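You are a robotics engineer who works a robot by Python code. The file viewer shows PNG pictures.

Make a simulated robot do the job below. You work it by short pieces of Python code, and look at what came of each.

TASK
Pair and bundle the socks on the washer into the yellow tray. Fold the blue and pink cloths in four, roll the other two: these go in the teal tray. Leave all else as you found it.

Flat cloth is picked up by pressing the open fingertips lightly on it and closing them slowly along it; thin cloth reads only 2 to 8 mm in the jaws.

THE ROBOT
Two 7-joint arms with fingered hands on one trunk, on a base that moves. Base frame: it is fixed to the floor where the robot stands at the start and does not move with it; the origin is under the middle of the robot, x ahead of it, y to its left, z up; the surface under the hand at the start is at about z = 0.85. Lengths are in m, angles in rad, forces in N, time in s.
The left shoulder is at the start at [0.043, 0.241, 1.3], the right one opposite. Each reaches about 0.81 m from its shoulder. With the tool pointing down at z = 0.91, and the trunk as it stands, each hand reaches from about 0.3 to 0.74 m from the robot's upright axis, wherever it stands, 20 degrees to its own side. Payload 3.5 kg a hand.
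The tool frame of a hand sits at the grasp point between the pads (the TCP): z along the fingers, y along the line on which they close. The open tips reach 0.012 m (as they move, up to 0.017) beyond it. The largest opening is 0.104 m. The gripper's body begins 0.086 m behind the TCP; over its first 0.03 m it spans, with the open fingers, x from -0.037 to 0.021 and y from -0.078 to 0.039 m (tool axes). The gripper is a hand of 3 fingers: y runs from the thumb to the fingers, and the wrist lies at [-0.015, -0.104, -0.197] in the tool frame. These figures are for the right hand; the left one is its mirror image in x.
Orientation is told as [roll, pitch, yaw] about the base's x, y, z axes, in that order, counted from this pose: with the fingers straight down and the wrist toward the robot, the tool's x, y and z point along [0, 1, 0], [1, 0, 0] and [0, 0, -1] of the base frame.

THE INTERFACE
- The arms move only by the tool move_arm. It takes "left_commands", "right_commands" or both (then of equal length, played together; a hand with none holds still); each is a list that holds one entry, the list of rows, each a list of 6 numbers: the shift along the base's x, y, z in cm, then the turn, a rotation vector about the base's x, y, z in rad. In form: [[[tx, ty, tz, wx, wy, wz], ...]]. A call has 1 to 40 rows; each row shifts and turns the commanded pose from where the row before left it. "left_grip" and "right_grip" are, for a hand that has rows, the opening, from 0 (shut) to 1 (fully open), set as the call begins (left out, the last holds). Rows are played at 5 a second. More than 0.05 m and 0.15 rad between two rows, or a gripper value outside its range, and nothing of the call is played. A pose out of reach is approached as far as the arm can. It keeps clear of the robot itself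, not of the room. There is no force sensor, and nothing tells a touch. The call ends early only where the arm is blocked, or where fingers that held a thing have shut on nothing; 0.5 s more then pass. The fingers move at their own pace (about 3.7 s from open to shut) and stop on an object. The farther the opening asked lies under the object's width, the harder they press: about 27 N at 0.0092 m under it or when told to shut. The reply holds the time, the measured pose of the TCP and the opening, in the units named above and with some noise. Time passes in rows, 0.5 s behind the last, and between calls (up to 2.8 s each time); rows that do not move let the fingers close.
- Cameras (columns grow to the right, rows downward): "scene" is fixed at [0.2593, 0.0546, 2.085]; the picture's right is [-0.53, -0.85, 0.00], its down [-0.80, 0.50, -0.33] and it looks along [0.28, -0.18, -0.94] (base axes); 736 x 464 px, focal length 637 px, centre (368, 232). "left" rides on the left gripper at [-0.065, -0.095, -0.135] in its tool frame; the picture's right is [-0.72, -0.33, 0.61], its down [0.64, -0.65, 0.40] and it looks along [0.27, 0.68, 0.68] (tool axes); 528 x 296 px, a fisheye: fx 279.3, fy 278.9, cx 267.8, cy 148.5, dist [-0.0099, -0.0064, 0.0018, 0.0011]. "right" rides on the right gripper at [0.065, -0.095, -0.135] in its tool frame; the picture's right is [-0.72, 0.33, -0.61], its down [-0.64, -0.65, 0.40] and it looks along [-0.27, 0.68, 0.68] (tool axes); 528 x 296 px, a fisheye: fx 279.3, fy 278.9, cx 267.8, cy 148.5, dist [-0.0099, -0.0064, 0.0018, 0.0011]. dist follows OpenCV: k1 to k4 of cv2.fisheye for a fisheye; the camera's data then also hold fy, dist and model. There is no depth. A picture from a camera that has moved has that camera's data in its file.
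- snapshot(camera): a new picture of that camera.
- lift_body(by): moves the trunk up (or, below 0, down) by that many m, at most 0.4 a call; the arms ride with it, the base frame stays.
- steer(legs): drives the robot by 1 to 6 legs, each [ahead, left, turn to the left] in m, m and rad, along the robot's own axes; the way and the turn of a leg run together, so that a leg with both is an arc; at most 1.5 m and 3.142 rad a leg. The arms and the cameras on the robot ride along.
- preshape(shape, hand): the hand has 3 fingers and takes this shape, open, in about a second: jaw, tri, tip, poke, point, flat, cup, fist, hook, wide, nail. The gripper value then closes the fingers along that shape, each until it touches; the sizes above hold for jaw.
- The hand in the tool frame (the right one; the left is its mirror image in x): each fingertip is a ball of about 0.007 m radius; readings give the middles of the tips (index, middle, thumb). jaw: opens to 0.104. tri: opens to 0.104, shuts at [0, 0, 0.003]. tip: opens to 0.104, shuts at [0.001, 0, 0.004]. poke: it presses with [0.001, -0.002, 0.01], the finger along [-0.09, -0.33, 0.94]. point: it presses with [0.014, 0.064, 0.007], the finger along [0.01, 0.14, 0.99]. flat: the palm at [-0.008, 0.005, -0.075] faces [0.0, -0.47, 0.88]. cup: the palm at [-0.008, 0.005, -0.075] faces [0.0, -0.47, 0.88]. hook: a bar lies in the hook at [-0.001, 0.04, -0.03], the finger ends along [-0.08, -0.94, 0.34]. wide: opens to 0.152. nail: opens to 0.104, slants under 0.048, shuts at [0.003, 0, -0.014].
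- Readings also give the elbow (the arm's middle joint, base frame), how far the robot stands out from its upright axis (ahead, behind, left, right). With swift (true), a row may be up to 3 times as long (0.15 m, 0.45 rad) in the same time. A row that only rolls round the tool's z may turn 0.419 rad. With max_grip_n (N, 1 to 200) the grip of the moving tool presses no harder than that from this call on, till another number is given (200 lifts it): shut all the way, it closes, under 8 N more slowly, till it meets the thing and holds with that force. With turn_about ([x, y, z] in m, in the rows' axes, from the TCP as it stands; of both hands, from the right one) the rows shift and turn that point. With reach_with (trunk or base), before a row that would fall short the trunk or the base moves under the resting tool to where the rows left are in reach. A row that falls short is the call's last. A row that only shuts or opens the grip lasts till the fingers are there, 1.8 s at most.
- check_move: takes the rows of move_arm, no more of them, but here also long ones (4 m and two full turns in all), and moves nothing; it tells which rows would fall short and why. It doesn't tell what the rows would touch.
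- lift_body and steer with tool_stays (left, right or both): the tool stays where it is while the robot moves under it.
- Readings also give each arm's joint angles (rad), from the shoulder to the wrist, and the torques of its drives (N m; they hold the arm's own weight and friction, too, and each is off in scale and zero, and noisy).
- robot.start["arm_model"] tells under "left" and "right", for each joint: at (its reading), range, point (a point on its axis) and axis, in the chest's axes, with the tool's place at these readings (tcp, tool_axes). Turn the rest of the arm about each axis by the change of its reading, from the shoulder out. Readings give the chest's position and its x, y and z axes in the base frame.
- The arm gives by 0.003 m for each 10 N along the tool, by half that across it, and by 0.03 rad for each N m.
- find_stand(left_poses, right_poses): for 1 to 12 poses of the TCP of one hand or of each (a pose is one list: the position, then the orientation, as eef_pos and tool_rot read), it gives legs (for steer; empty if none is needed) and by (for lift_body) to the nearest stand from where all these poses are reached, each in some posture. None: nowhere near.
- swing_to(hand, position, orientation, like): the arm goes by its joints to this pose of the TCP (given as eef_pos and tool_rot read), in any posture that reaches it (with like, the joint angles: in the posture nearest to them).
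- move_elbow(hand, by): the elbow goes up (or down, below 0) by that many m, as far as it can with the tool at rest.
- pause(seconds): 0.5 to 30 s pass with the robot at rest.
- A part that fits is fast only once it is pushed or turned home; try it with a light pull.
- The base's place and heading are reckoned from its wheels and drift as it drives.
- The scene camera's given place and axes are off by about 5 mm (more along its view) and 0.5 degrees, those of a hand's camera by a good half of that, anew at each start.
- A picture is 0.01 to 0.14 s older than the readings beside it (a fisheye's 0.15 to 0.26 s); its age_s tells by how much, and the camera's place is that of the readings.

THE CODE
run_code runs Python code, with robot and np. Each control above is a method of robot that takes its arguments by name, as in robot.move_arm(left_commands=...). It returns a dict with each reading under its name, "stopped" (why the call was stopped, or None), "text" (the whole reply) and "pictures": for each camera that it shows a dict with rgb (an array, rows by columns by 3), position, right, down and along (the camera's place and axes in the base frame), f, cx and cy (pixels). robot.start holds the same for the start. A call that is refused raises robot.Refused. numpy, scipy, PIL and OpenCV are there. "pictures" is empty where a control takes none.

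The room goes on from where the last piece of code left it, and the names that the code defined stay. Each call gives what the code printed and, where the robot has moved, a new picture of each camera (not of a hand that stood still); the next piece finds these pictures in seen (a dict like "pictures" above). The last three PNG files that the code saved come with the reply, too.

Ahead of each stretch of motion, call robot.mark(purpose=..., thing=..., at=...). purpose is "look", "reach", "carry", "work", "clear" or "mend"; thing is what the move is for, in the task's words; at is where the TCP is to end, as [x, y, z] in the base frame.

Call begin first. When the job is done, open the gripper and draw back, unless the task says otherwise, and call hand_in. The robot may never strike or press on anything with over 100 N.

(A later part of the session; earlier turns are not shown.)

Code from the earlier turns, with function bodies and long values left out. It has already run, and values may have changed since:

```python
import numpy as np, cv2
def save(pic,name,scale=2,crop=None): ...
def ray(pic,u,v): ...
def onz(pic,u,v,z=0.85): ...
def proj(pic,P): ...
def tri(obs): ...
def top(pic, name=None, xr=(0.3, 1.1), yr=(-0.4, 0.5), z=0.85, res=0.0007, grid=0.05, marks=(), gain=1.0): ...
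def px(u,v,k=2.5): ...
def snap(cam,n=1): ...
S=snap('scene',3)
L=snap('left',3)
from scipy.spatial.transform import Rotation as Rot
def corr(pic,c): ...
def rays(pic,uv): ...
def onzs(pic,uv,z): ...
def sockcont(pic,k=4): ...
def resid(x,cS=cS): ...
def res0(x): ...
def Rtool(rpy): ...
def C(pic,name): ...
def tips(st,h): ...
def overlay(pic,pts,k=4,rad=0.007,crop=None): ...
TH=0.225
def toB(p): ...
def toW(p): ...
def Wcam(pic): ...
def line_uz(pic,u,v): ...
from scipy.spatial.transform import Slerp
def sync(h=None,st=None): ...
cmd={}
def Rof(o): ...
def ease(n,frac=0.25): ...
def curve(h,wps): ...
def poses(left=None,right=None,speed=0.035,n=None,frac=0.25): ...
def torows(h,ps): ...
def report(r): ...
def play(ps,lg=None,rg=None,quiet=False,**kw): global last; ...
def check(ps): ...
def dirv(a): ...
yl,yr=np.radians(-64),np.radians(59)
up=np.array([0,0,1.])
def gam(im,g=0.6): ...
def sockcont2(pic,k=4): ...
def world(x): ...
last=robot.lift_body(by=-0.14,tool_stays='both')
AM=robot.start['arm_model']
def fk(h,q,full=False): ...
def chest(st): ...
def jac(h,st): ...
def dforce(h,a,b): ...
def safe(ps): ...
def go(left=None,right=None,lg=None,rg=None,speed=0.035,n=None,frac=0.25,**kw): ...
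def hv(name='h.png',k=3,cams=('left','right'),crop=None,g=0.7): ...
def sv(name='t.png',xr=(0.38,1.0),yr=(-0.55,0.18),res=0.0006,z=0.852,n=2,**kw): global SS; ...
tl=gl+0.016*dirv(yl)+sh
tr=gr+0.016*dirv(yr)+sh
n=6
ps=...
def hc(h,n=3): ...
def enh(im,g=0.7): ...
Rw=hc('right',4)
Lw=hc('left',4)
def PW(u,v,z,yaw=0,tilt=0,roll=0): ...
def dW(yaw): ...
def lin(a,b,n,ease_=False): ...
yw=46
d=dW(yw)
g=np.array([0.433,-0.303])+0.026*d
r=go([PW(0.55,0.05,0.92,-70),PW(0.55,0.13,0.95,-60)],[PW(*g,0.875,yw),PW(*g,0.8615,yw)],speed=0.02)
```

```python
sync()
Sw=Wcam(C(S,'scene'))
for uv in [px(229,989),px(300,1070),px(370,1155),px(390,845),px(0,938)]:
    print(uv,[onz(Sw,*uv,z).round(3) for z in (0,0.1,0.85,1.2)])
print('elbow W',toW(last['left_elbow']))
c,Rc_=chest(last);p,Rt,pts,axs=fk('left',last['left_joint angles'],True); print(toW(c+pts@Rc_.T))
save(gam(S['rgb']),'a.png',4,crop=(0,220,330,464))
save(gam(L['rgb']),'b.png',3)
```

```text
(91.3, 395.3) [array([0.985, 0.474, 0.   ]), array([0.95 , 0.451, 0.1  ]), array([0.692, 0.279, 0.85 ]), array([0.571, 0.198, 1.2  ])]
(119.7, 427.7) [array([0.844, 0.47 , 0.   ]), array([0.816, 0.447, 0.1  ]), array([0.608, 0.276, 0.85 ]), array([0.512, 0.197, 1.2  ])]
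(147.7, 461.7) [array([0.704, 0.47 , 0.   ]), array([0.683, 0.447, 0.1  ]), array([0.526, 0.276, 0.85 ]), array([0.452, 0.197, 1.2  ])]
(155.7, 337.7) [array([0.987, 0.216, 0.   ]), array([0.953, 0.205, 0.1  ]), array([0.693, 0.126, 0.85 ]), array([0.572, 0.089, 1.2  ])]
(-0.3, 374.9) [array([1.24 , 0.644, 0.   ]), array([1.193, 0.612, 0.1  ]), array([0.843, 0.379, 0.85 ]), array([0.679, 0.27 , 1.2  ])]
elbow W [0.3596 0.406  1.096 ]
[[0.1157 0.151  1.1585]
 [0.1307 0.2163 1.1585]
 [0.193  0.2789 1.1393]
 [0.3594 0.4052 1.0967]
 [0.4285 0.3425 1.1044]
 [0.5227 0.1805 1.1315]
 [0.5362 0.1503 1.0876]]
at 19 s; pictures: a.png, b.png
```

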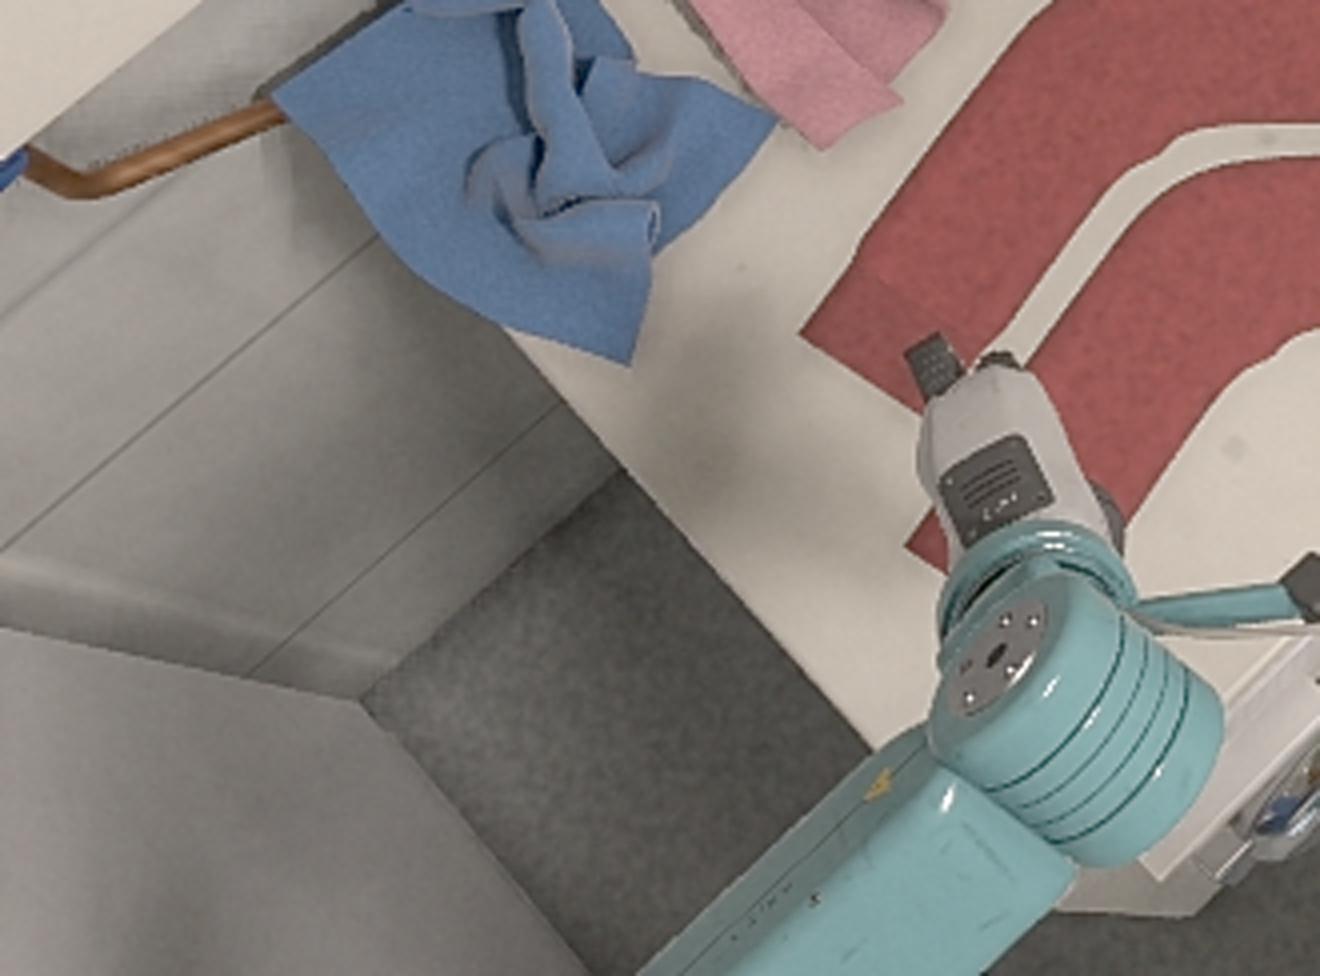

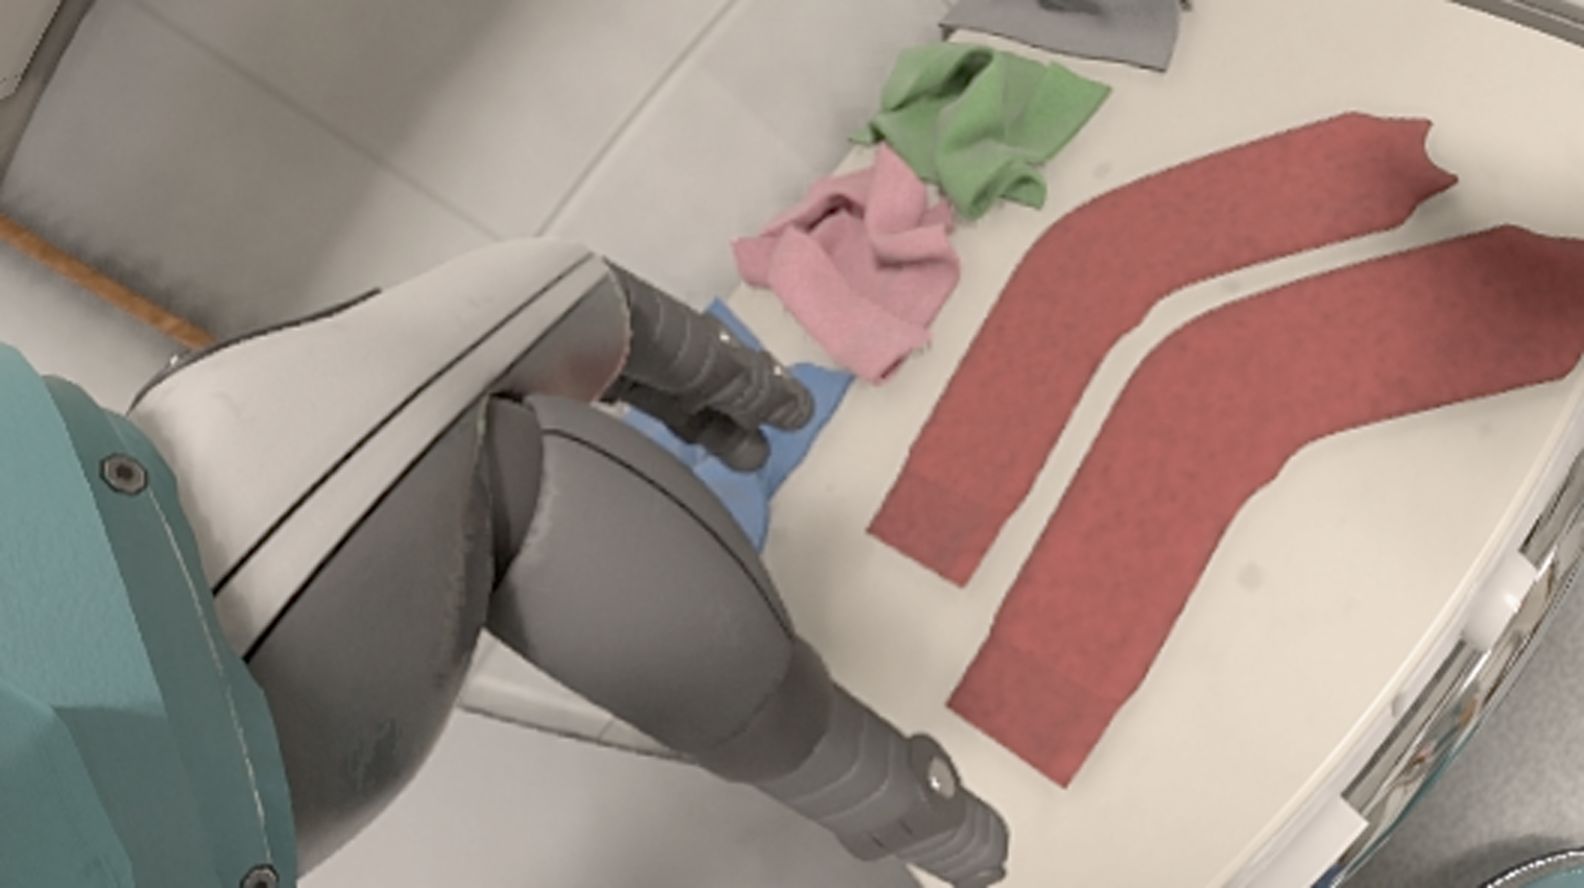

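```python
for uv in [px(1703,692),px(1546,541),px(1746,324),px(1790,690),px(1840,640),px(1780,500),px(1840,360),px(1640,190),px(1840,330)]:
    print(np.round(uv),[onz(Sw,*uv,z).round(3) for z in (0,0.5,0.85)])
def elbow_circle(h,pose,st=None):
    st=st or last
    c,Rc_=chest(st); m=AM[h]; P=np.array(m['point']); sh_=c+Rc_@P[1]
    l1=np.linalg.norm(P[3]-P[1]); l2=np.linalg.norm(P[5]-P[3])
    wl=np.array(m['tool_axes'])@(P[5]-np.array(m['tcp'])); w=pose[0]+pose[1]@wl
    D=np.linalg.norm(w-sh_); a=(l1**2-l2**2+D**2)/(2*D); rr=np.sqrt(max(l1**2-a*a,0)); n=(w-sh_)/D
    return toW(sh_+a*n),toW(n),rr,D,l1+l2,toW(w)
def elbow_vext(h,pose):
    c,n,rr,D,Lm,w=elbow_circle(h,pose); return c[1]+(1 if h=='left' else -1)*rr*np.sqrt(1-n[1]**2)
print(elbow_circle('left',cmd['left']),elbow_vext('left',cmd['left']))
for P in [PW(0.7,0.1,1.0,-20),PW(0.72,0.1,1.02,-10),PW(0.7,0.1,1.0,-45),PW(0.68,0.12,1.0,-60)]:
    print(elbow_circle('left',P),elbow_vext('left',P))
```

```text
[681. 276.] [array([-0.094, -1.188,  0.   ]), array([-0.007, -0.904,  0.5  ]), array([ 0.053, -0.706,  0.85 ])]
[618. 216.] [array([ 0.193, -1.208,  0.   ]), array([ 0.211, -0.92 ,  0.5  ]), array([ 0.223, -0.718,  0.85 ])]
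[698. 129.] [array([ 0.199, -1.695,  0.   ]), array([ 0.216, -1.29 ,  0.5  ]), array([ 0.227, -1.006,  0.85 ])]
[716. 276.] [array([-0.175, -1.276,  0.   ]), array([-0.069, -0.971,  0.5  ]), array([ 0.005, -0.758,  0.85 ])]
[736. 256.] [array([-0.182, -1.385,  0.   ]), array([-0.074, -1.054,  0.5  ]), array([ 0.001, -0.822,  0.85 ])]
[712. 200.] [array([-0.001, -1.498,  0.   ]), array([ 0.063, -1.14 ,  0.5  ]), array([ 0.108, -0.889,  0.85 ])]
[736. 144.] [array([ 0.067, -1.746,  0.   ]), array([ 0.115, -1.329,  0.5  ]), array([ 0.149, -1.036,  0.85 ])]
[656.  76.] [array([ 0.449, -1.767,  0.   ]), array([ 0.406, -1.344,  0.5  ]), array([ 0.375, -1.049,  0.85 ])]
[736. 132.] [array([ 0.096, -1.788,  0.   ]), array([ 0.137, -1.36 ,  0.5  ]), array([ 0.166, -1.061,  0.85 ])]
(array([0.3439, 0.1968, 1.1437]), array([ 0.9935, -0.0909, -0.069 ]), np.float64(0.21396637717400277), np.float64(0.3950699166881827), np.float64(0.5829551769112511), array([0.5232, 0.1804, 1.1312])) 0.4098687857697103
(array([0.3827, 0.1812, 1.179 ]), array([ 0.9872, -0.1375,  0.0802]), np.float64(0.1633789724580483), np.float64(0.48251424255121145), np.float64(0.5829551769112511), array([0.607 , 0.1499, 1.1972])) 0.3430190152703553
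(array([0.3884, 0.1724, 1.1894]), array([ 0.979 , -0.1667,  0.1175]), np.float64(0.15003733045864412), np.float64(0.4995982957438352), np.float64(0.5829551769112511), array([0.6198, 0.133 , 1.2172])) 0.3203532902449654
(array([0.397 , 0.1996, 1.1789]), array([ 0.9951, -0.0624,  0.0761]), np.float64(0.14226228123705537), np.float64(0.5086400568905565), np.float64(0.5829551769112511), array([0.6368, 0.1845, 1.1972])) 0.3415773183516527
(array([0.3989, 0.2172, 1.1789]), array([0.9971, 0.0033, 0.0756]), np.float64(0.13952545785237705), np.float64(0.5116715994969147), np.float64(0.5829551769112511), array([0.6409, 0.218 , 1.1972])) 0.3567212177610692
at 19 s; pictures: none, as the robot has not moved
```

```python
def safe(ps):
    t=check(ps)
    if 'short' in t or 'would' in t: raise RuntimeError(t)
    if 'left' in ps:
        e=[elbow_vext('left',p) for p in ps['left']]
        if max(e)>0.375 and max(e)>elbow_vext('left',cmd['left'])+0.001: raise RuntimeError('left elbow near wall %s'%np.round(e,3))
    if 'right' in ps:
        e=[elbow_vext('right',p) for p in ps['right']]
        if min(e)<-1.03: raise RuntimeError('right elbow near rack %s'%np.round(e,3))
    for h in ps:
        for p in ps[h]:
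            w=elbow_circle(h,p)[5]
            if w[0]>0.59 and w[2]>1.32: raise RuntimeError('wrist near cabinet %s'%w)
    return ps
robot.mark(purpose='mend',thing='left elbow off the side wall',at=list(map(float,PW(0.70,0.10,1.0)[0])))
r=go([PW(0.62,0.08,0.97,-58),PW(0.70,0.10,1.0,-45)],None,speed=0.03); print(toW(r['left_elbow']))
robot.mark(purpose='work',thing='roll the paired socks',at=list(map(float,PW(*g,0.862)[0])))
r=go(None,[PW(*g,0.8615,yw)],n=2)
g2=g+0.016*d
r=play({'right':lin(cmd['right'],PW(*g2,0.8615,yw),7)},rg=0,max_grip_n=12); print(r['right_fingertips'])
hv(k=4,cams=('right',),crop=(100,60,400,296))
```

```text
t 20.4 stopped None
  l [0.6605 0.2541 0.9996] W [0.7005 0.1003] err mm [ 0.5  0.4 -0.4] rot [-0.003 -0.001 -0.002] gap 0.0365 tipz [0.9953 0.9969 0.9978] tq [15.74, 0.16, 5.96, 1.4, 0.23, 0.46, 0.01]
  r [ 0.5036 -0.1764  0.867 ] W [ 0.4516 -0.2843] err mm [0.1 0.4 0.2] rot [0. 0. 0.] gap 0.0385 tipz [0.863  0.8633 0.8635] tq [9.84, 3.85, 5.27, 2.21, 0.27, 0.4, 0.01]
  rows 7 wall 19 s
[0.4094 0.332  1.128 ]
t 21.1 stopped None
  l [0.6601 0.2539 0.9996] W [0.7001 0.1002] err mm [ 0.1  0.2 -0.4] rot [-0.003 -0.001 -0.004] gap 0.0365 tipz [0.9953 0.9969 0.9978] tq [14.85, 0.84, 6.3, 1.52, 0.12, 0.53, 0.03]
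  r [ 0.5035 -0.1758  0.864 ] W [ 0.4516 -0.2837] err mm [0.4 0.7 2.5] rot [ 0.003 -0.008  0.   ] gap 0.0386 tipz [0.8597 0.8604 0.8604] tq [7.21, 3.77, 3.84, 1.18, 0.1, -0.12, -0.04]
  rows 2 wall 9 s
t 22.9 stopped None
  l [0.66   0.2541 0.9995] W [0.7001 0.1004] err mm [-0.   0.4 -0.5] rot [-0.003 -0.001 -0.004] gap 0.0365 tipz [0.9952 0.9968 0.9977] tq [15.37, 0.72, 6.04, 1.48, 0.14, 0.53, 0.06]
  r [ 0.5121 -0.1612  0.8648] W [ 0.4632 -0.2714] err mm [0.7 1.6 3.3] rot [ 0.004 -0.007  0.   ] gap 0.0 tipz [0.86   0.8607 0.8607] tq [7.5, 3.65, 2.95, 1.16, -0.09, -0.5, -0.01]
  rows 7 wall 36 s
[[0.0061, 0.0051, 0.0048], [-0.0113, 0.0058, 0.0042], [-0.0005, -0.0118, 0.004]]
at 23 s; pictures: scene, right, left, h.png
```

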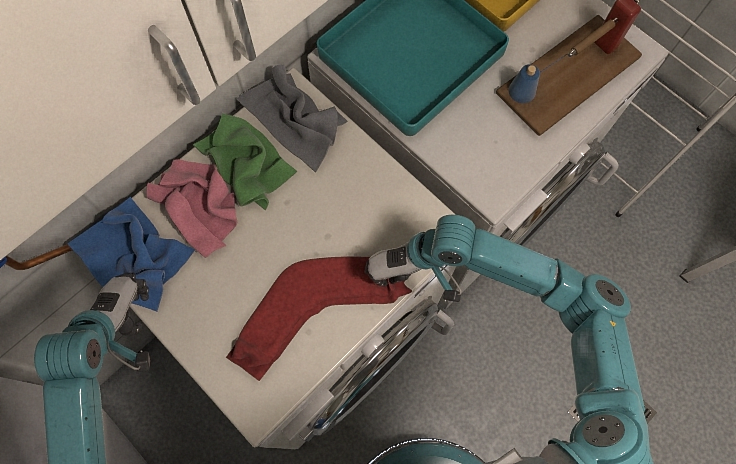

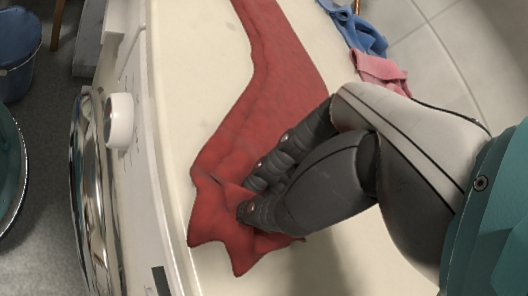

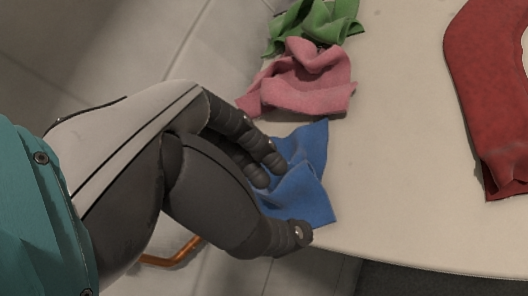

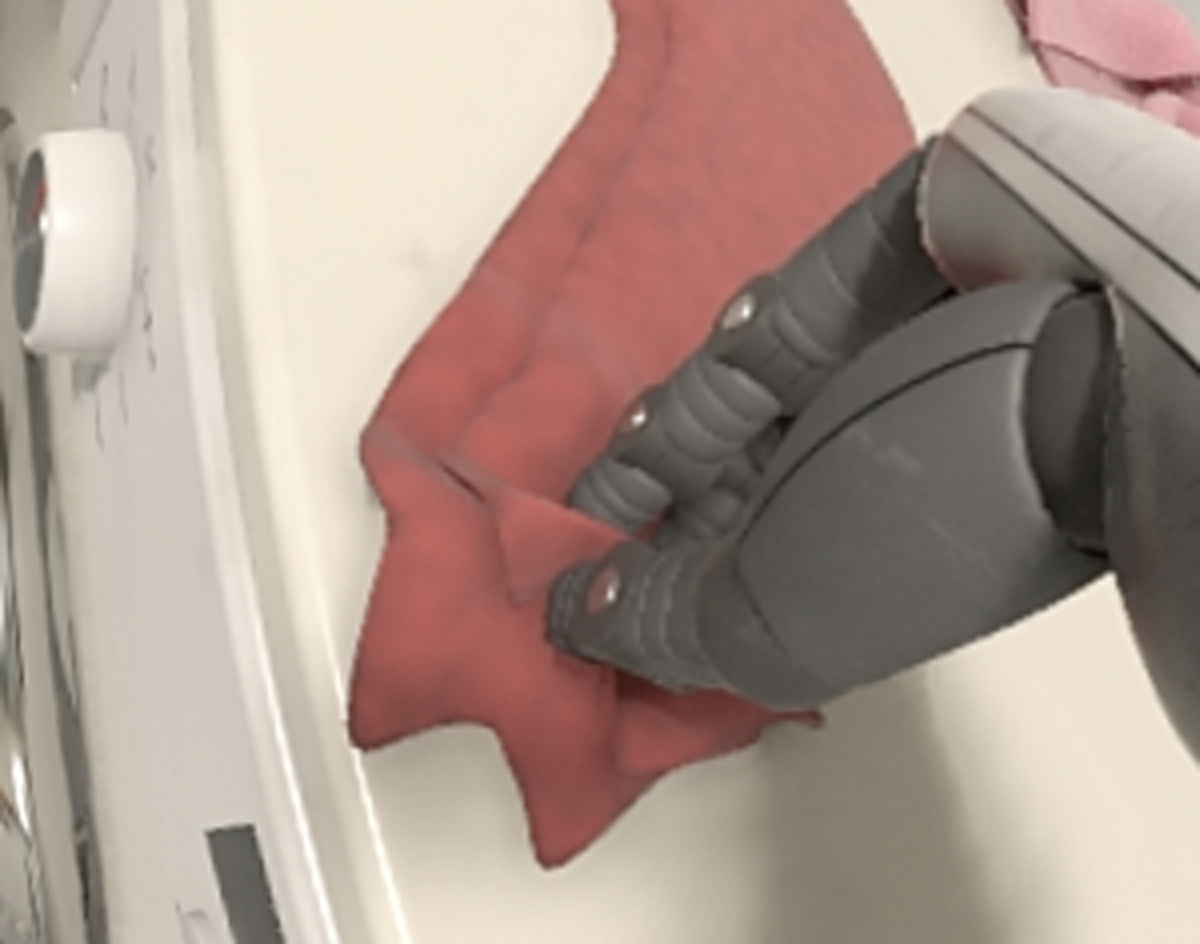

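```python
def along(p,s): return p+s*d
r=go(None,[PW(*along(g2,0.004),0.88,yw,5),PW(*along(g2,0.022),0.902,yw,20)],speed=0.015)
hv(k=4,cams=('right',),crop=(100,60,400,296)); sv(xr=(0.38,0.7),yr=(-0.45,0.15),res=0.0005)
```

```text
t 26.0 stopped None
  l [0.6603 0.2539 0.9995] W [0.7003 0.1002] err mm [ 0.3  0.2 -0.5] rot [-0.002  0.001 -0.002] gap 0.0365 tipz [0.9951 0.9968 0.9978] tq [15.01, 0.64, 6.39, 1.37, 0.15, 0.54, 0.05]
  r [ 0.5226 -0.1434  0.9025] W [ 0.4774 -0.2564] err mm [-0.2  0.6  0.5] rot [-0.002  0.001  0.002] gap 0.0 tipz [0.8979 0.8979 0.9023] tq [13.05, 0.96, 4.96, 1.9, 0.04, 0.08, 0.05]
  rows 9 wall 32 s
at 26 s; pictures: scene, right, h.png, t.png
```

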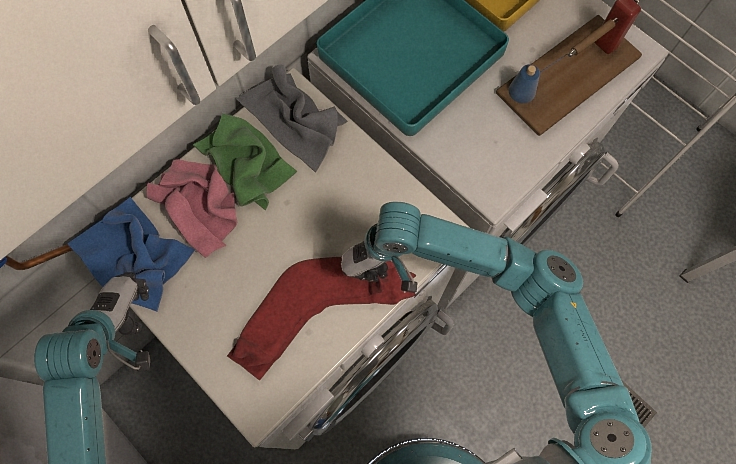

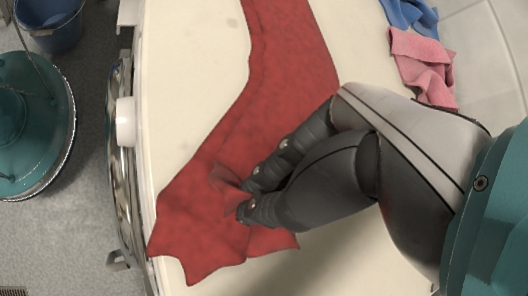

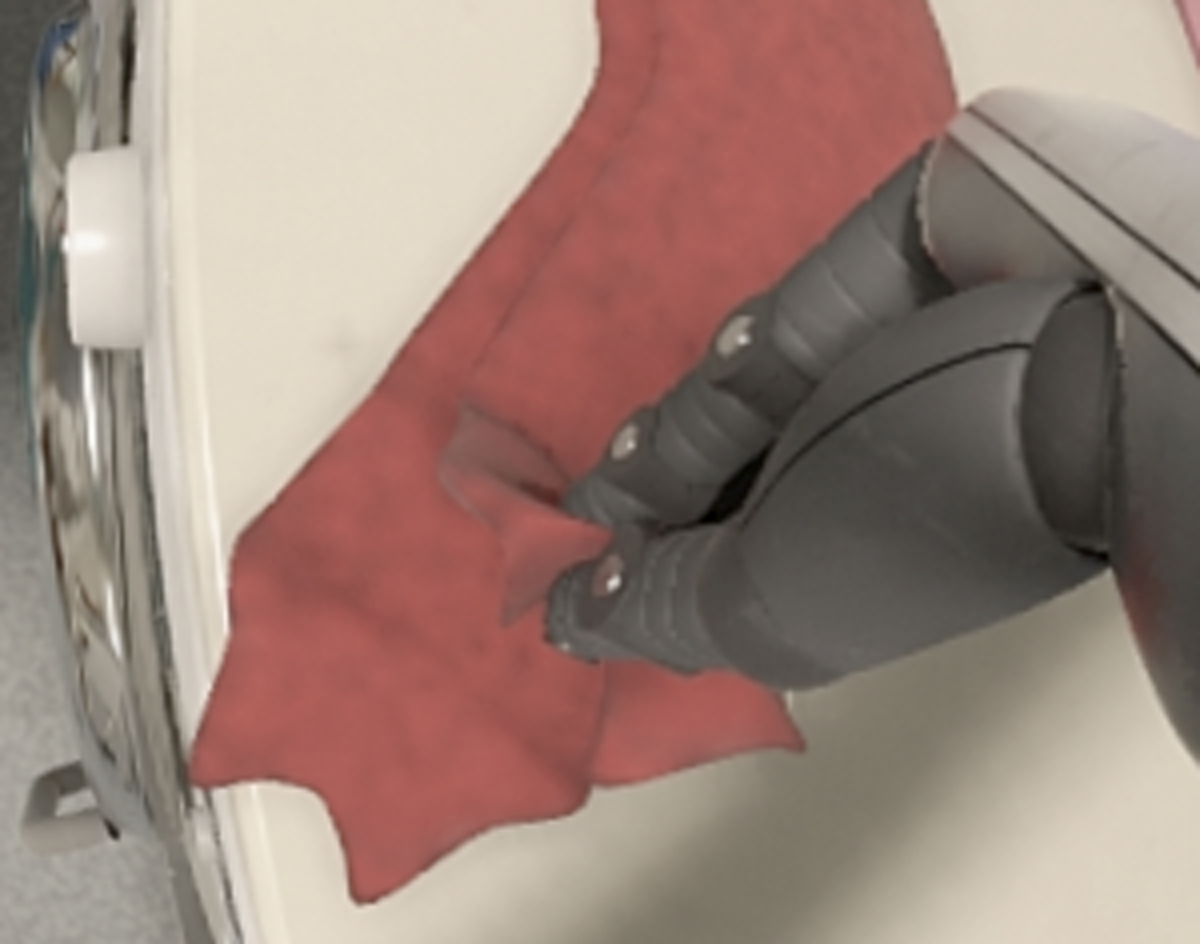

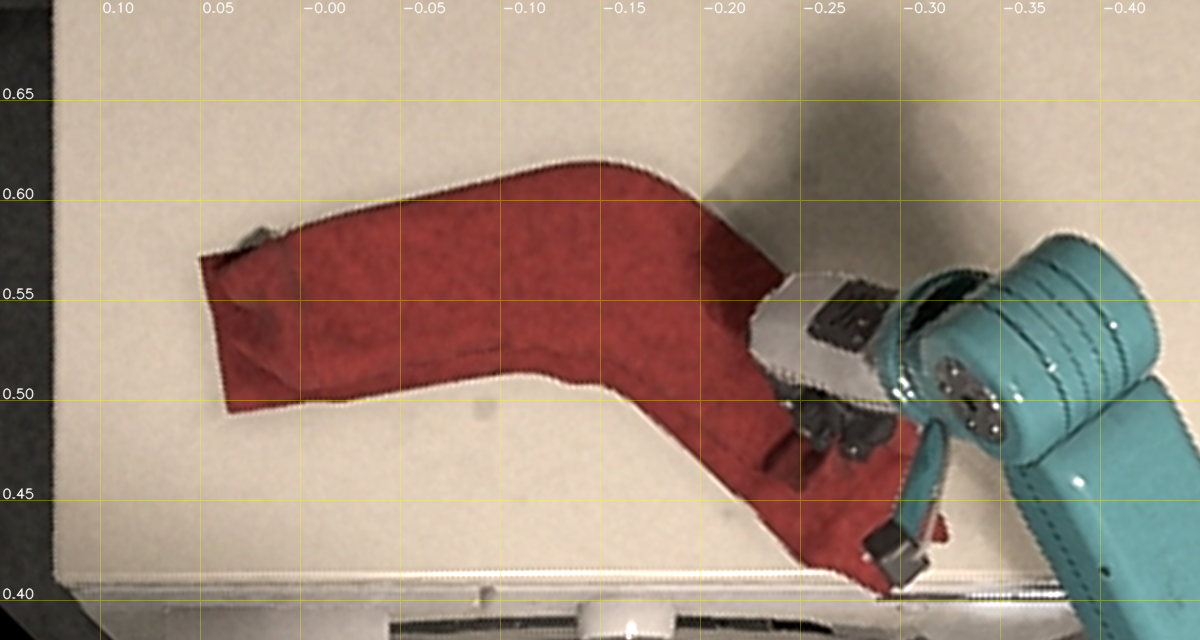

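```python
def tool_pt(pic,st,h,uv,x):
    o,dd=ray(pic,*uv); Rt=Rtool(st[h+'_tool_rot']); o=Rt.T@(o-np.array(st[h+'_eef_pos'])); dd=Rt.T@dd
    return o+dd*(x-o[0])/dd[0]
Rr=C(snap('right',3),'right')
def cp(u,v): return (100+(u+.5)/4-.5,60+(v+.5)/4-.5)
for nm,uv,x in [('tip',cp(590,505),0.006),('DIP',cp(625,440),0.014),('PIP',cp(735,335),0.017),('MCP~',cp(950,190),0.02),('thumb IP',cp(608,577),0.009),('thumb MCP',cp(770,640),0.01)]:
    print(nm,tool_pt(Rr,last,'right',uv,x),tool_pt(Rr,last,'right',uv,x-0.005))
print(last['right_fingertips'])
Lp=snap('left',4); save(gam(Lp['rgb']),'a.png',5,crop=(220,0,528,296))
```

```text
tip [0.006  0.005  0.0091] [0.001  0.0143 0.0218]
DIP [ 0.014  0.003 -0.012] [0.009  0.0136 0.0005]
PIP [ 0.017   0.0074 -0.0386] [ 0.012   0.0193 -0.0281]
MCP~ [ 0.02    0.0023 -0.0805] [ 0.015   0.0143 -0.0742]
thumb IP [ 0.009  -0.0214 -0.0163] [ 0.004  -0.014  -0.0053]
thumb MCP [ 0.01   -0.0445 -0.0589] [ 0.005  -0.0391 -0.0517]
[[0.0062, 0.0033, 0.0037], [-0.011, 0.0042, 0.0034], [-0.0006, -0.0112, 0.0043]]
at 26 s; pictures: a.png
```

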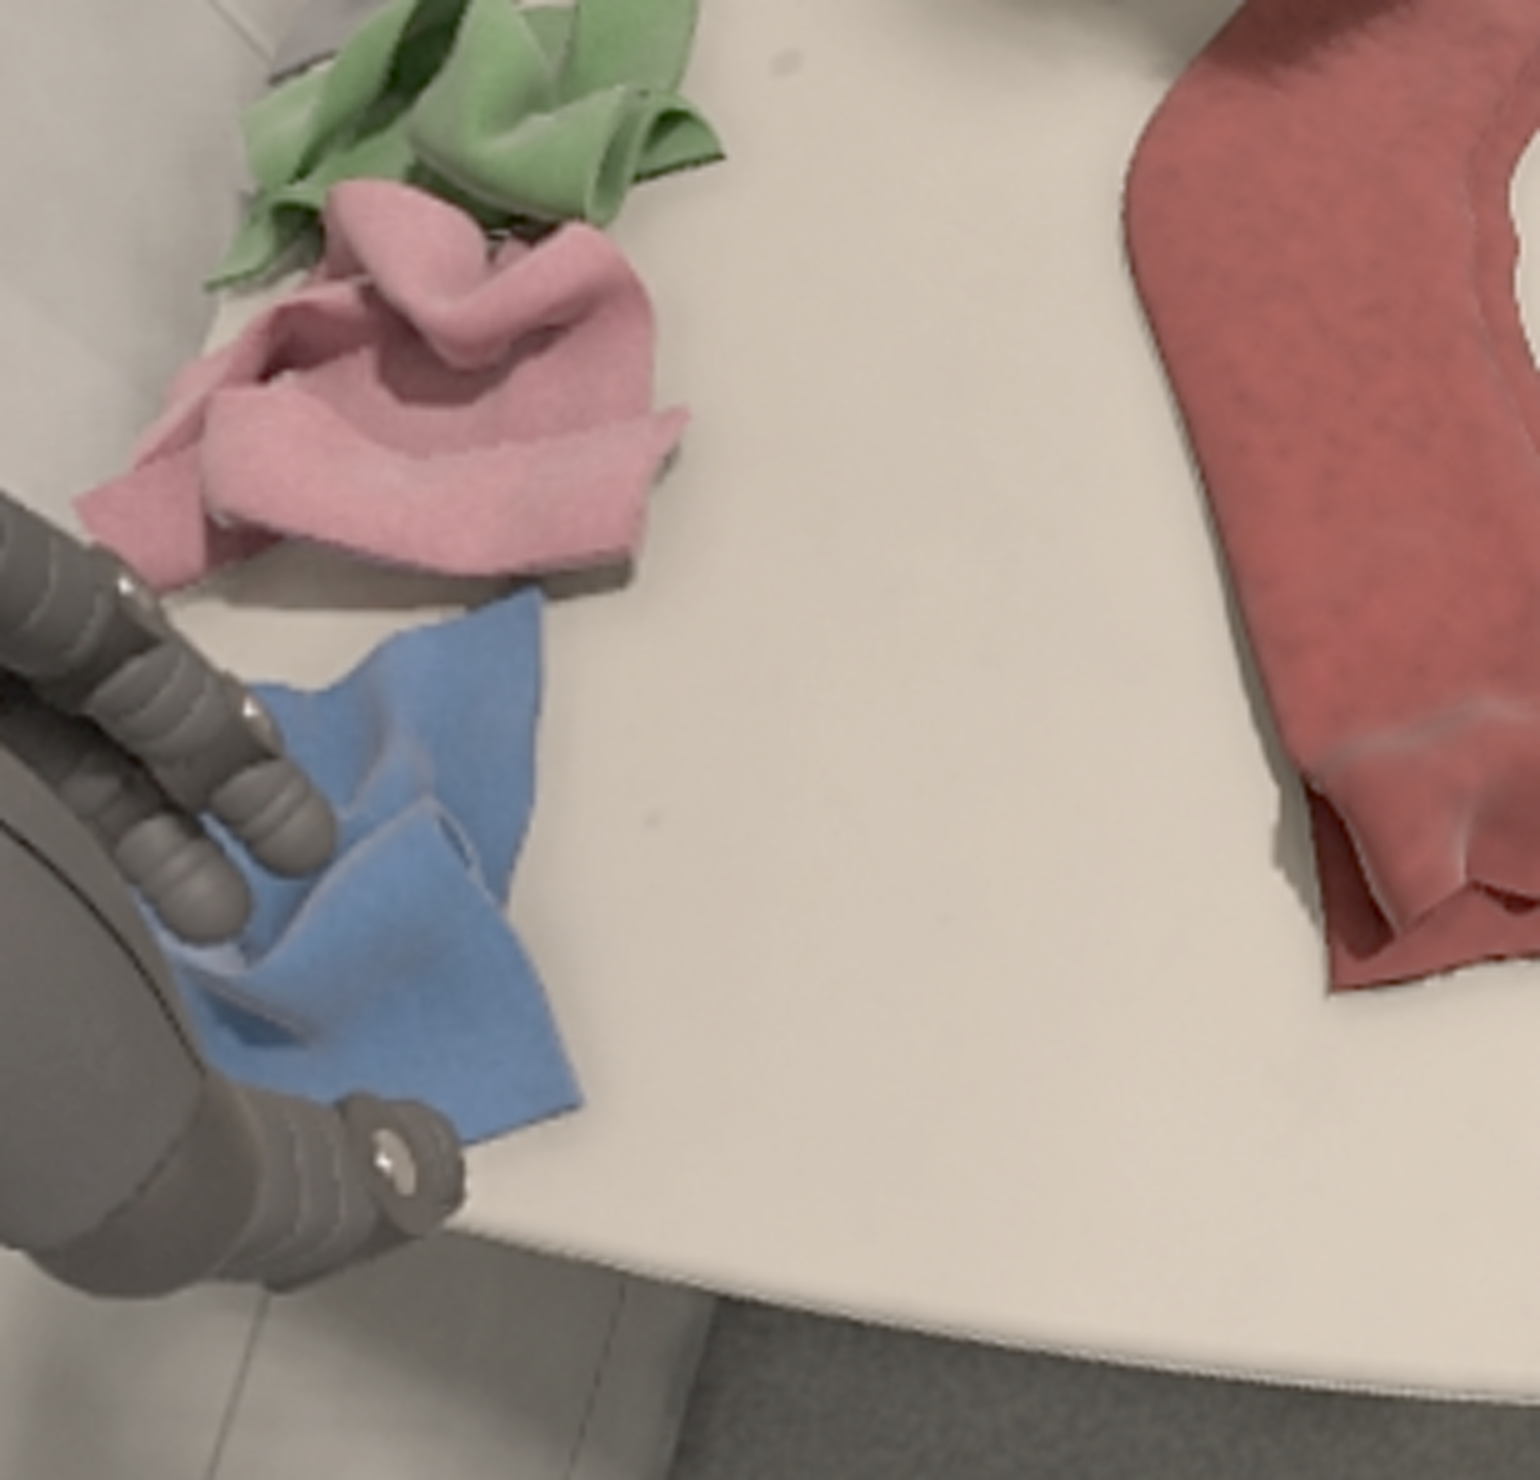

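```python
r=go(None,[PW(*along(g2,0.045),0.895,yw,32),PW(*along(g2,0.062),0.876,yw,40)],speed=0.017)
hv('a.png',k=4,cams=('right',),crop=(100,60,400,296))
robot.mark(purpose='clear',thing='upper toe')
ps={'right':lin(cmd['right'],PW(*along(g2,0.068),0.881,yw,40),4)}
ps['right']+=lin(ps['right'][-1],PW(*along(g2,0.05),0.91,yw,22),4)
r=play(safe(ps),rg=0.3)
hv('b.png',k=4,cams=('right',),crop=(100,60,400,296)); sv(xr=(0.38,0.7),yr=(-0.45,0.15),res=0.0005)
```

```text
t 28.1 stopped None
  l [0.6604 0.2538 0.9995] W [0.7004 0.1001] err mm [ 0.4  0.1 -0.5] rot [-0.003 -0.001 -0.004] gap 0.0365 tipz [0.9952 0.9968 0.9977] tq [14.83, 0.82, 6.45, 1.29, 0.13, 0.5, 0.05]
  r [ 0.5434 -0.1089  0.8762] W [ 0.5054 -0.2274] err mm [-0.   0.8  0.2] rot [ 0.001 -0.004  0.   ] gap 0.0 tipz [0.8712 0.8712 0.8801] tq [14.66, -0.62, 4.44, 1.45, 0.14, -0.24, -0.08]
  rows 8 wall 33 s
t 30.2 stopped None
  l [0.6604 0.2542 0.9993] W [0.7005 0.1005] err mm [ 0.4  0.5 -0.7] rot [-0.003 -0.001 -0.002] gap 0.0365 tipz [0.995  0.9966 0.9975] tq [15.16, 0.63, 6.43, 1.46, 0.13, 0.52, 0.07]
  r [ 0.538  -0.1192  0.9104] W [ 0.4978 -0.2362] err mm [0.8 0.8 0.4] rot [-0.004 -0.002  0.002] gap 0.0319 tipz [0.8973 0.8981 0.9168] tq [14.06, -0.13, 5.31, 1.34, 0.21, 0.02, -0.06]
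  rows 8 wall 22 s
at 31 s; pictures: scene, right, a.png, b.png, t.png
```

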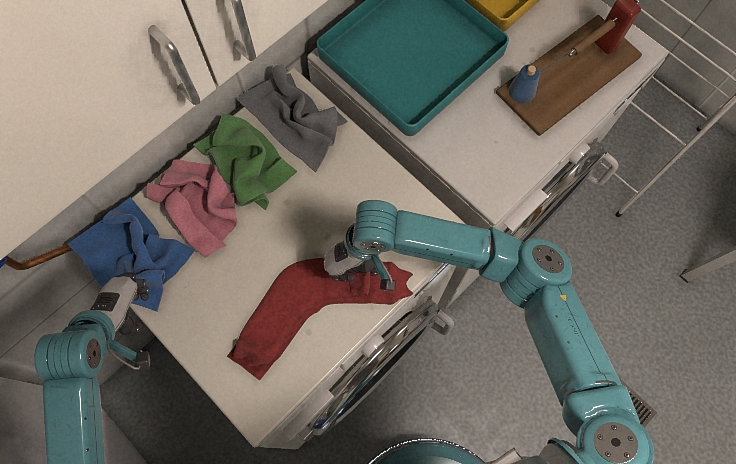

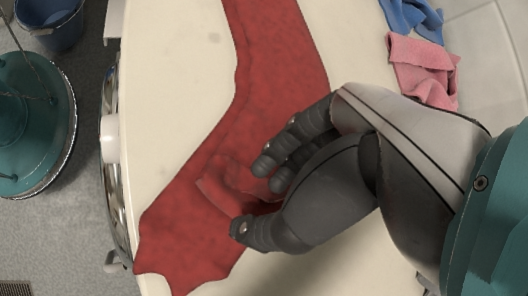

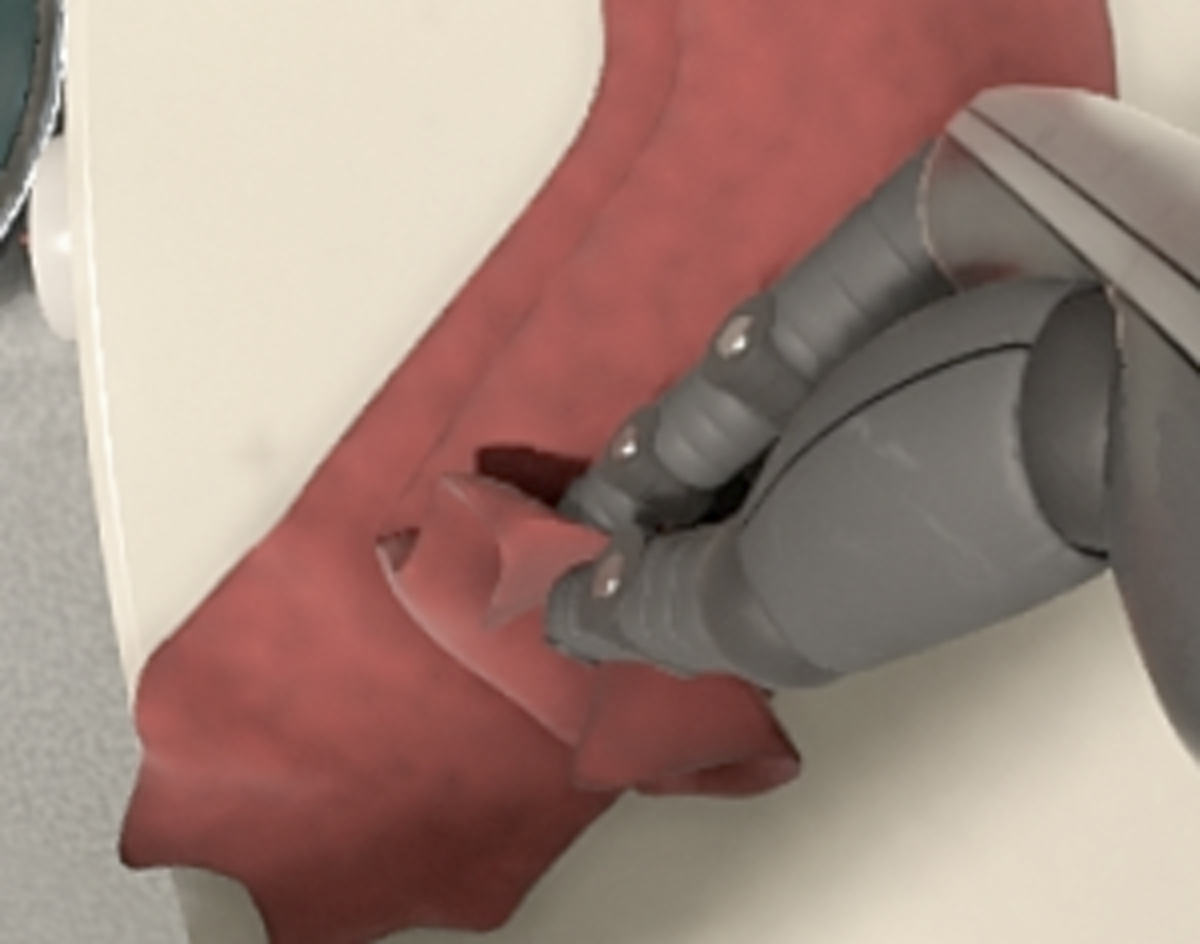

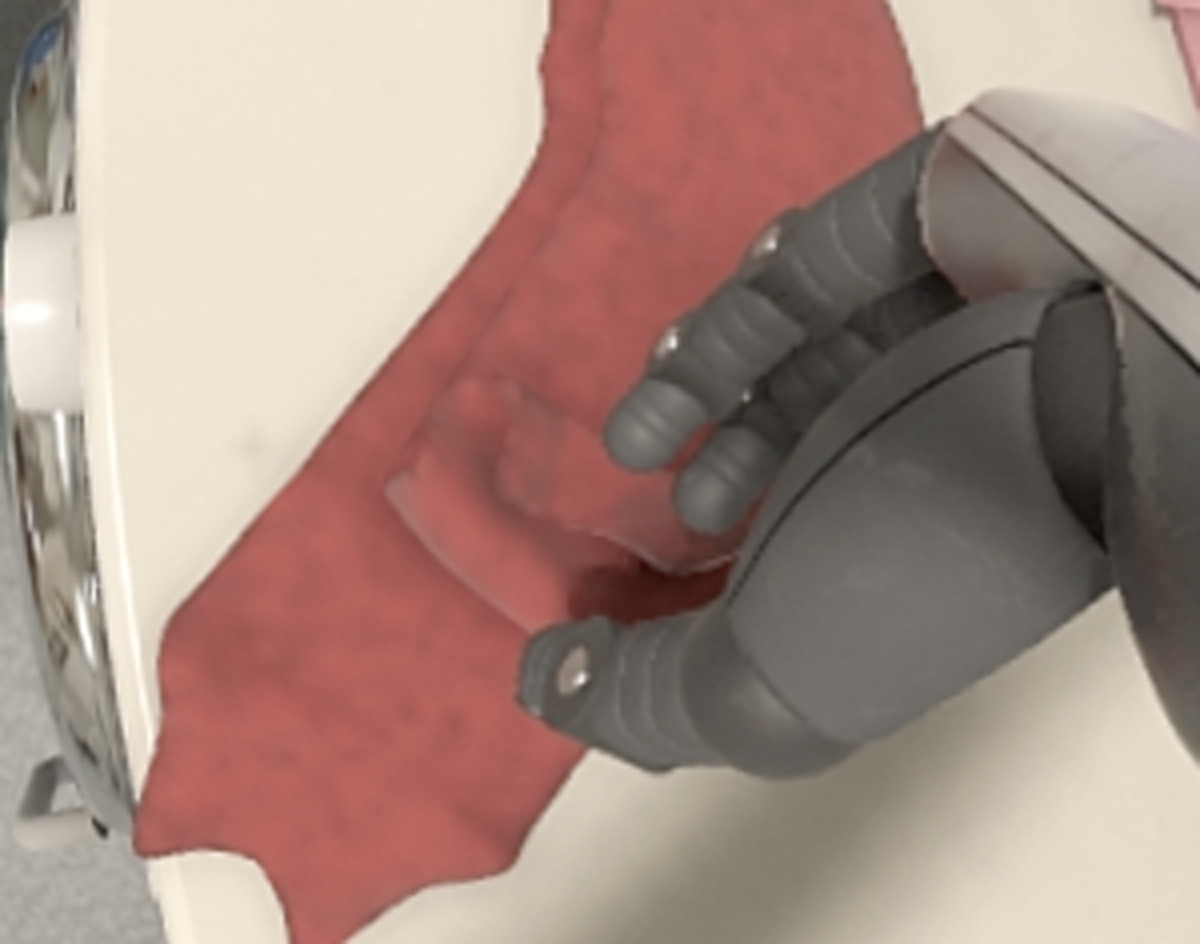

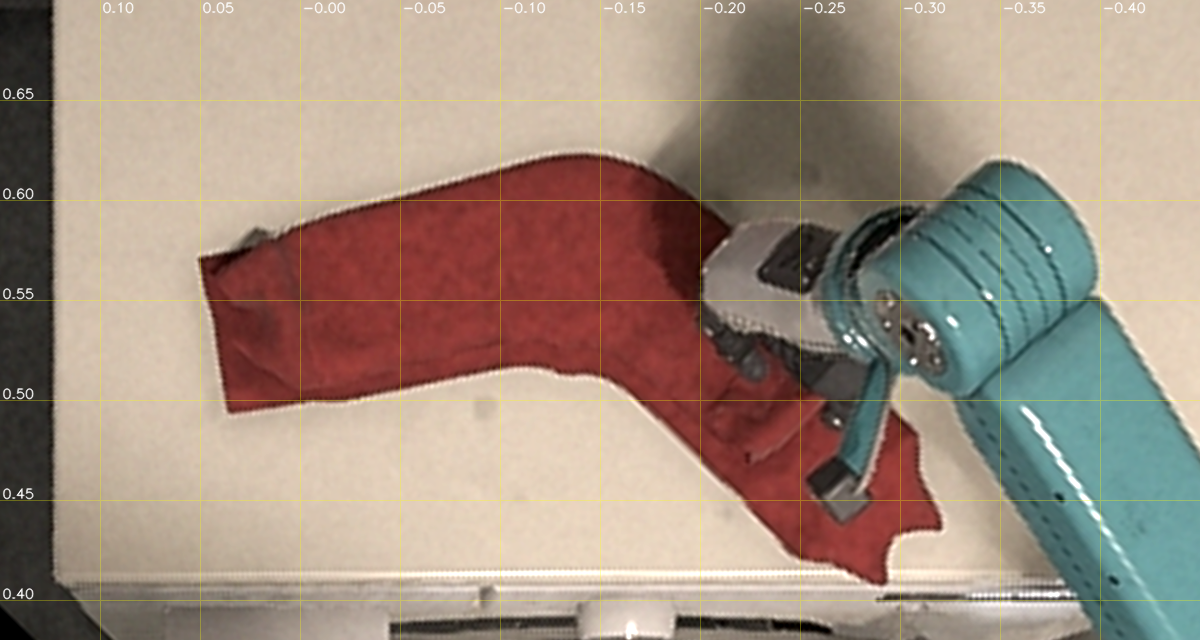

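```python
g=np.array([0.432,-0.299])+(0.004+0.0215)*d
robot.mark(purpose='work',thing='roll the paired socks',at=list(map(float,PW(*g,0.862)[0])))
r=go(None,[PW(*along(g,0.012),0.89,yw,3),PW(*g,0.872,yw),PW(*g,0.862,yw)],rg=0.27,speed=0.022)
g2=along(g,0.011)
r=play({'right':lin(cmd['right'],PW(*g2,0.862,yw),5)},rg=0,max_grip_n=15); print(r['right_fingertips'])
hv('a.png',k=4,cams=('right',),crop=(100,60,400,296))
r=go(None,[PW(*along(g2,0.003),0.88,yw,5),PW(*along(g2,0.025),0.903,yw,20)],speed=0.02)
hv('b.png',k=4,cams=('right',),crop=(100,60,400,296))
```

```text
t 32.5 stopped None
  l [0.6602 0.254  0.9995] W [0.7002 0.1003] err mm [ 0.2  0.3 -0.5] rot [-0.003 -0.001 -0.004] gap 0.0365 tipz [0.9952 0.9968 0.9977] tq [15.46, 0.49, 6.2, 1.2, 0.1, 0.52, 0.04]
  r [ 0.5013 -0.1726  0.8634] W [ 0.4502 -0.2801] err mm [0.3 0.6 1.4] rot [ 0.002 -0.006  0.   ] gap 0.028 tipz [0.8604 0.8599 0.8616] tq [8.53, 3.4, 4.71, 1.29, 0.08, 0.25, -0.04]
  rows 8 wall 20 s
t 34.0 stopped None
  l [0.66   0.2539 0.9995] W [0.7    0.1003] err mm [-0.   0.2 -0.5] rot [-0.003 -0.001 -0.004] gap 0.0365 tipz [0.9952 0.9968 0.9977] tq [15.1, 0.63, 6.38, 1.28, 0.15, 0.54, 0.06]
  r [ 0.5063 -0.1631  0.8634] W [ 0.4571 -0.2719] err mm [-0.4  0.7  1.4] rot [ 0.001 -0.003  0.   ] gap 0.0 tipz [0.8592 0.8589 0.8597] tq [8.26, 3.69, 4.29, 1.32, 0.03, 0.15, -0.03]
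  rows 5 wall 28 s
[[0.0066, 0.0046, 0.0042], [-0.0111, 0.0038, 0.0045], [0.0006, -0.0096, 0.0037]]
t 36.1 stopped None
  l [0.6603 0.2539 0.9994] W [0.7003 0.1002] err mm [ 0.3  0.2 -0.6] rot [-0.002  0.001 -0.004] gap 0.0365 tipz [0.995  0.9967 0.9977] tq [15.16, 0.58, 6.49, 1.4, 0.18, 0.57, 0.04]
  r [ 0.5198 -0.1417  0.9031] W [ 0.4751 -0.2541] err mm [0.2 0.7 0.1] rot [-0.004  0.     0.001] gap 0.0 tipz [0.8983 0.8976 0.9026] tq [13.24, 0.71, 5.43, 1.35, 0.05, 0.09, 0.02]
  rows 7 wall 20 s
at 36 s; pictures: scene, right, a.png, b.png
```

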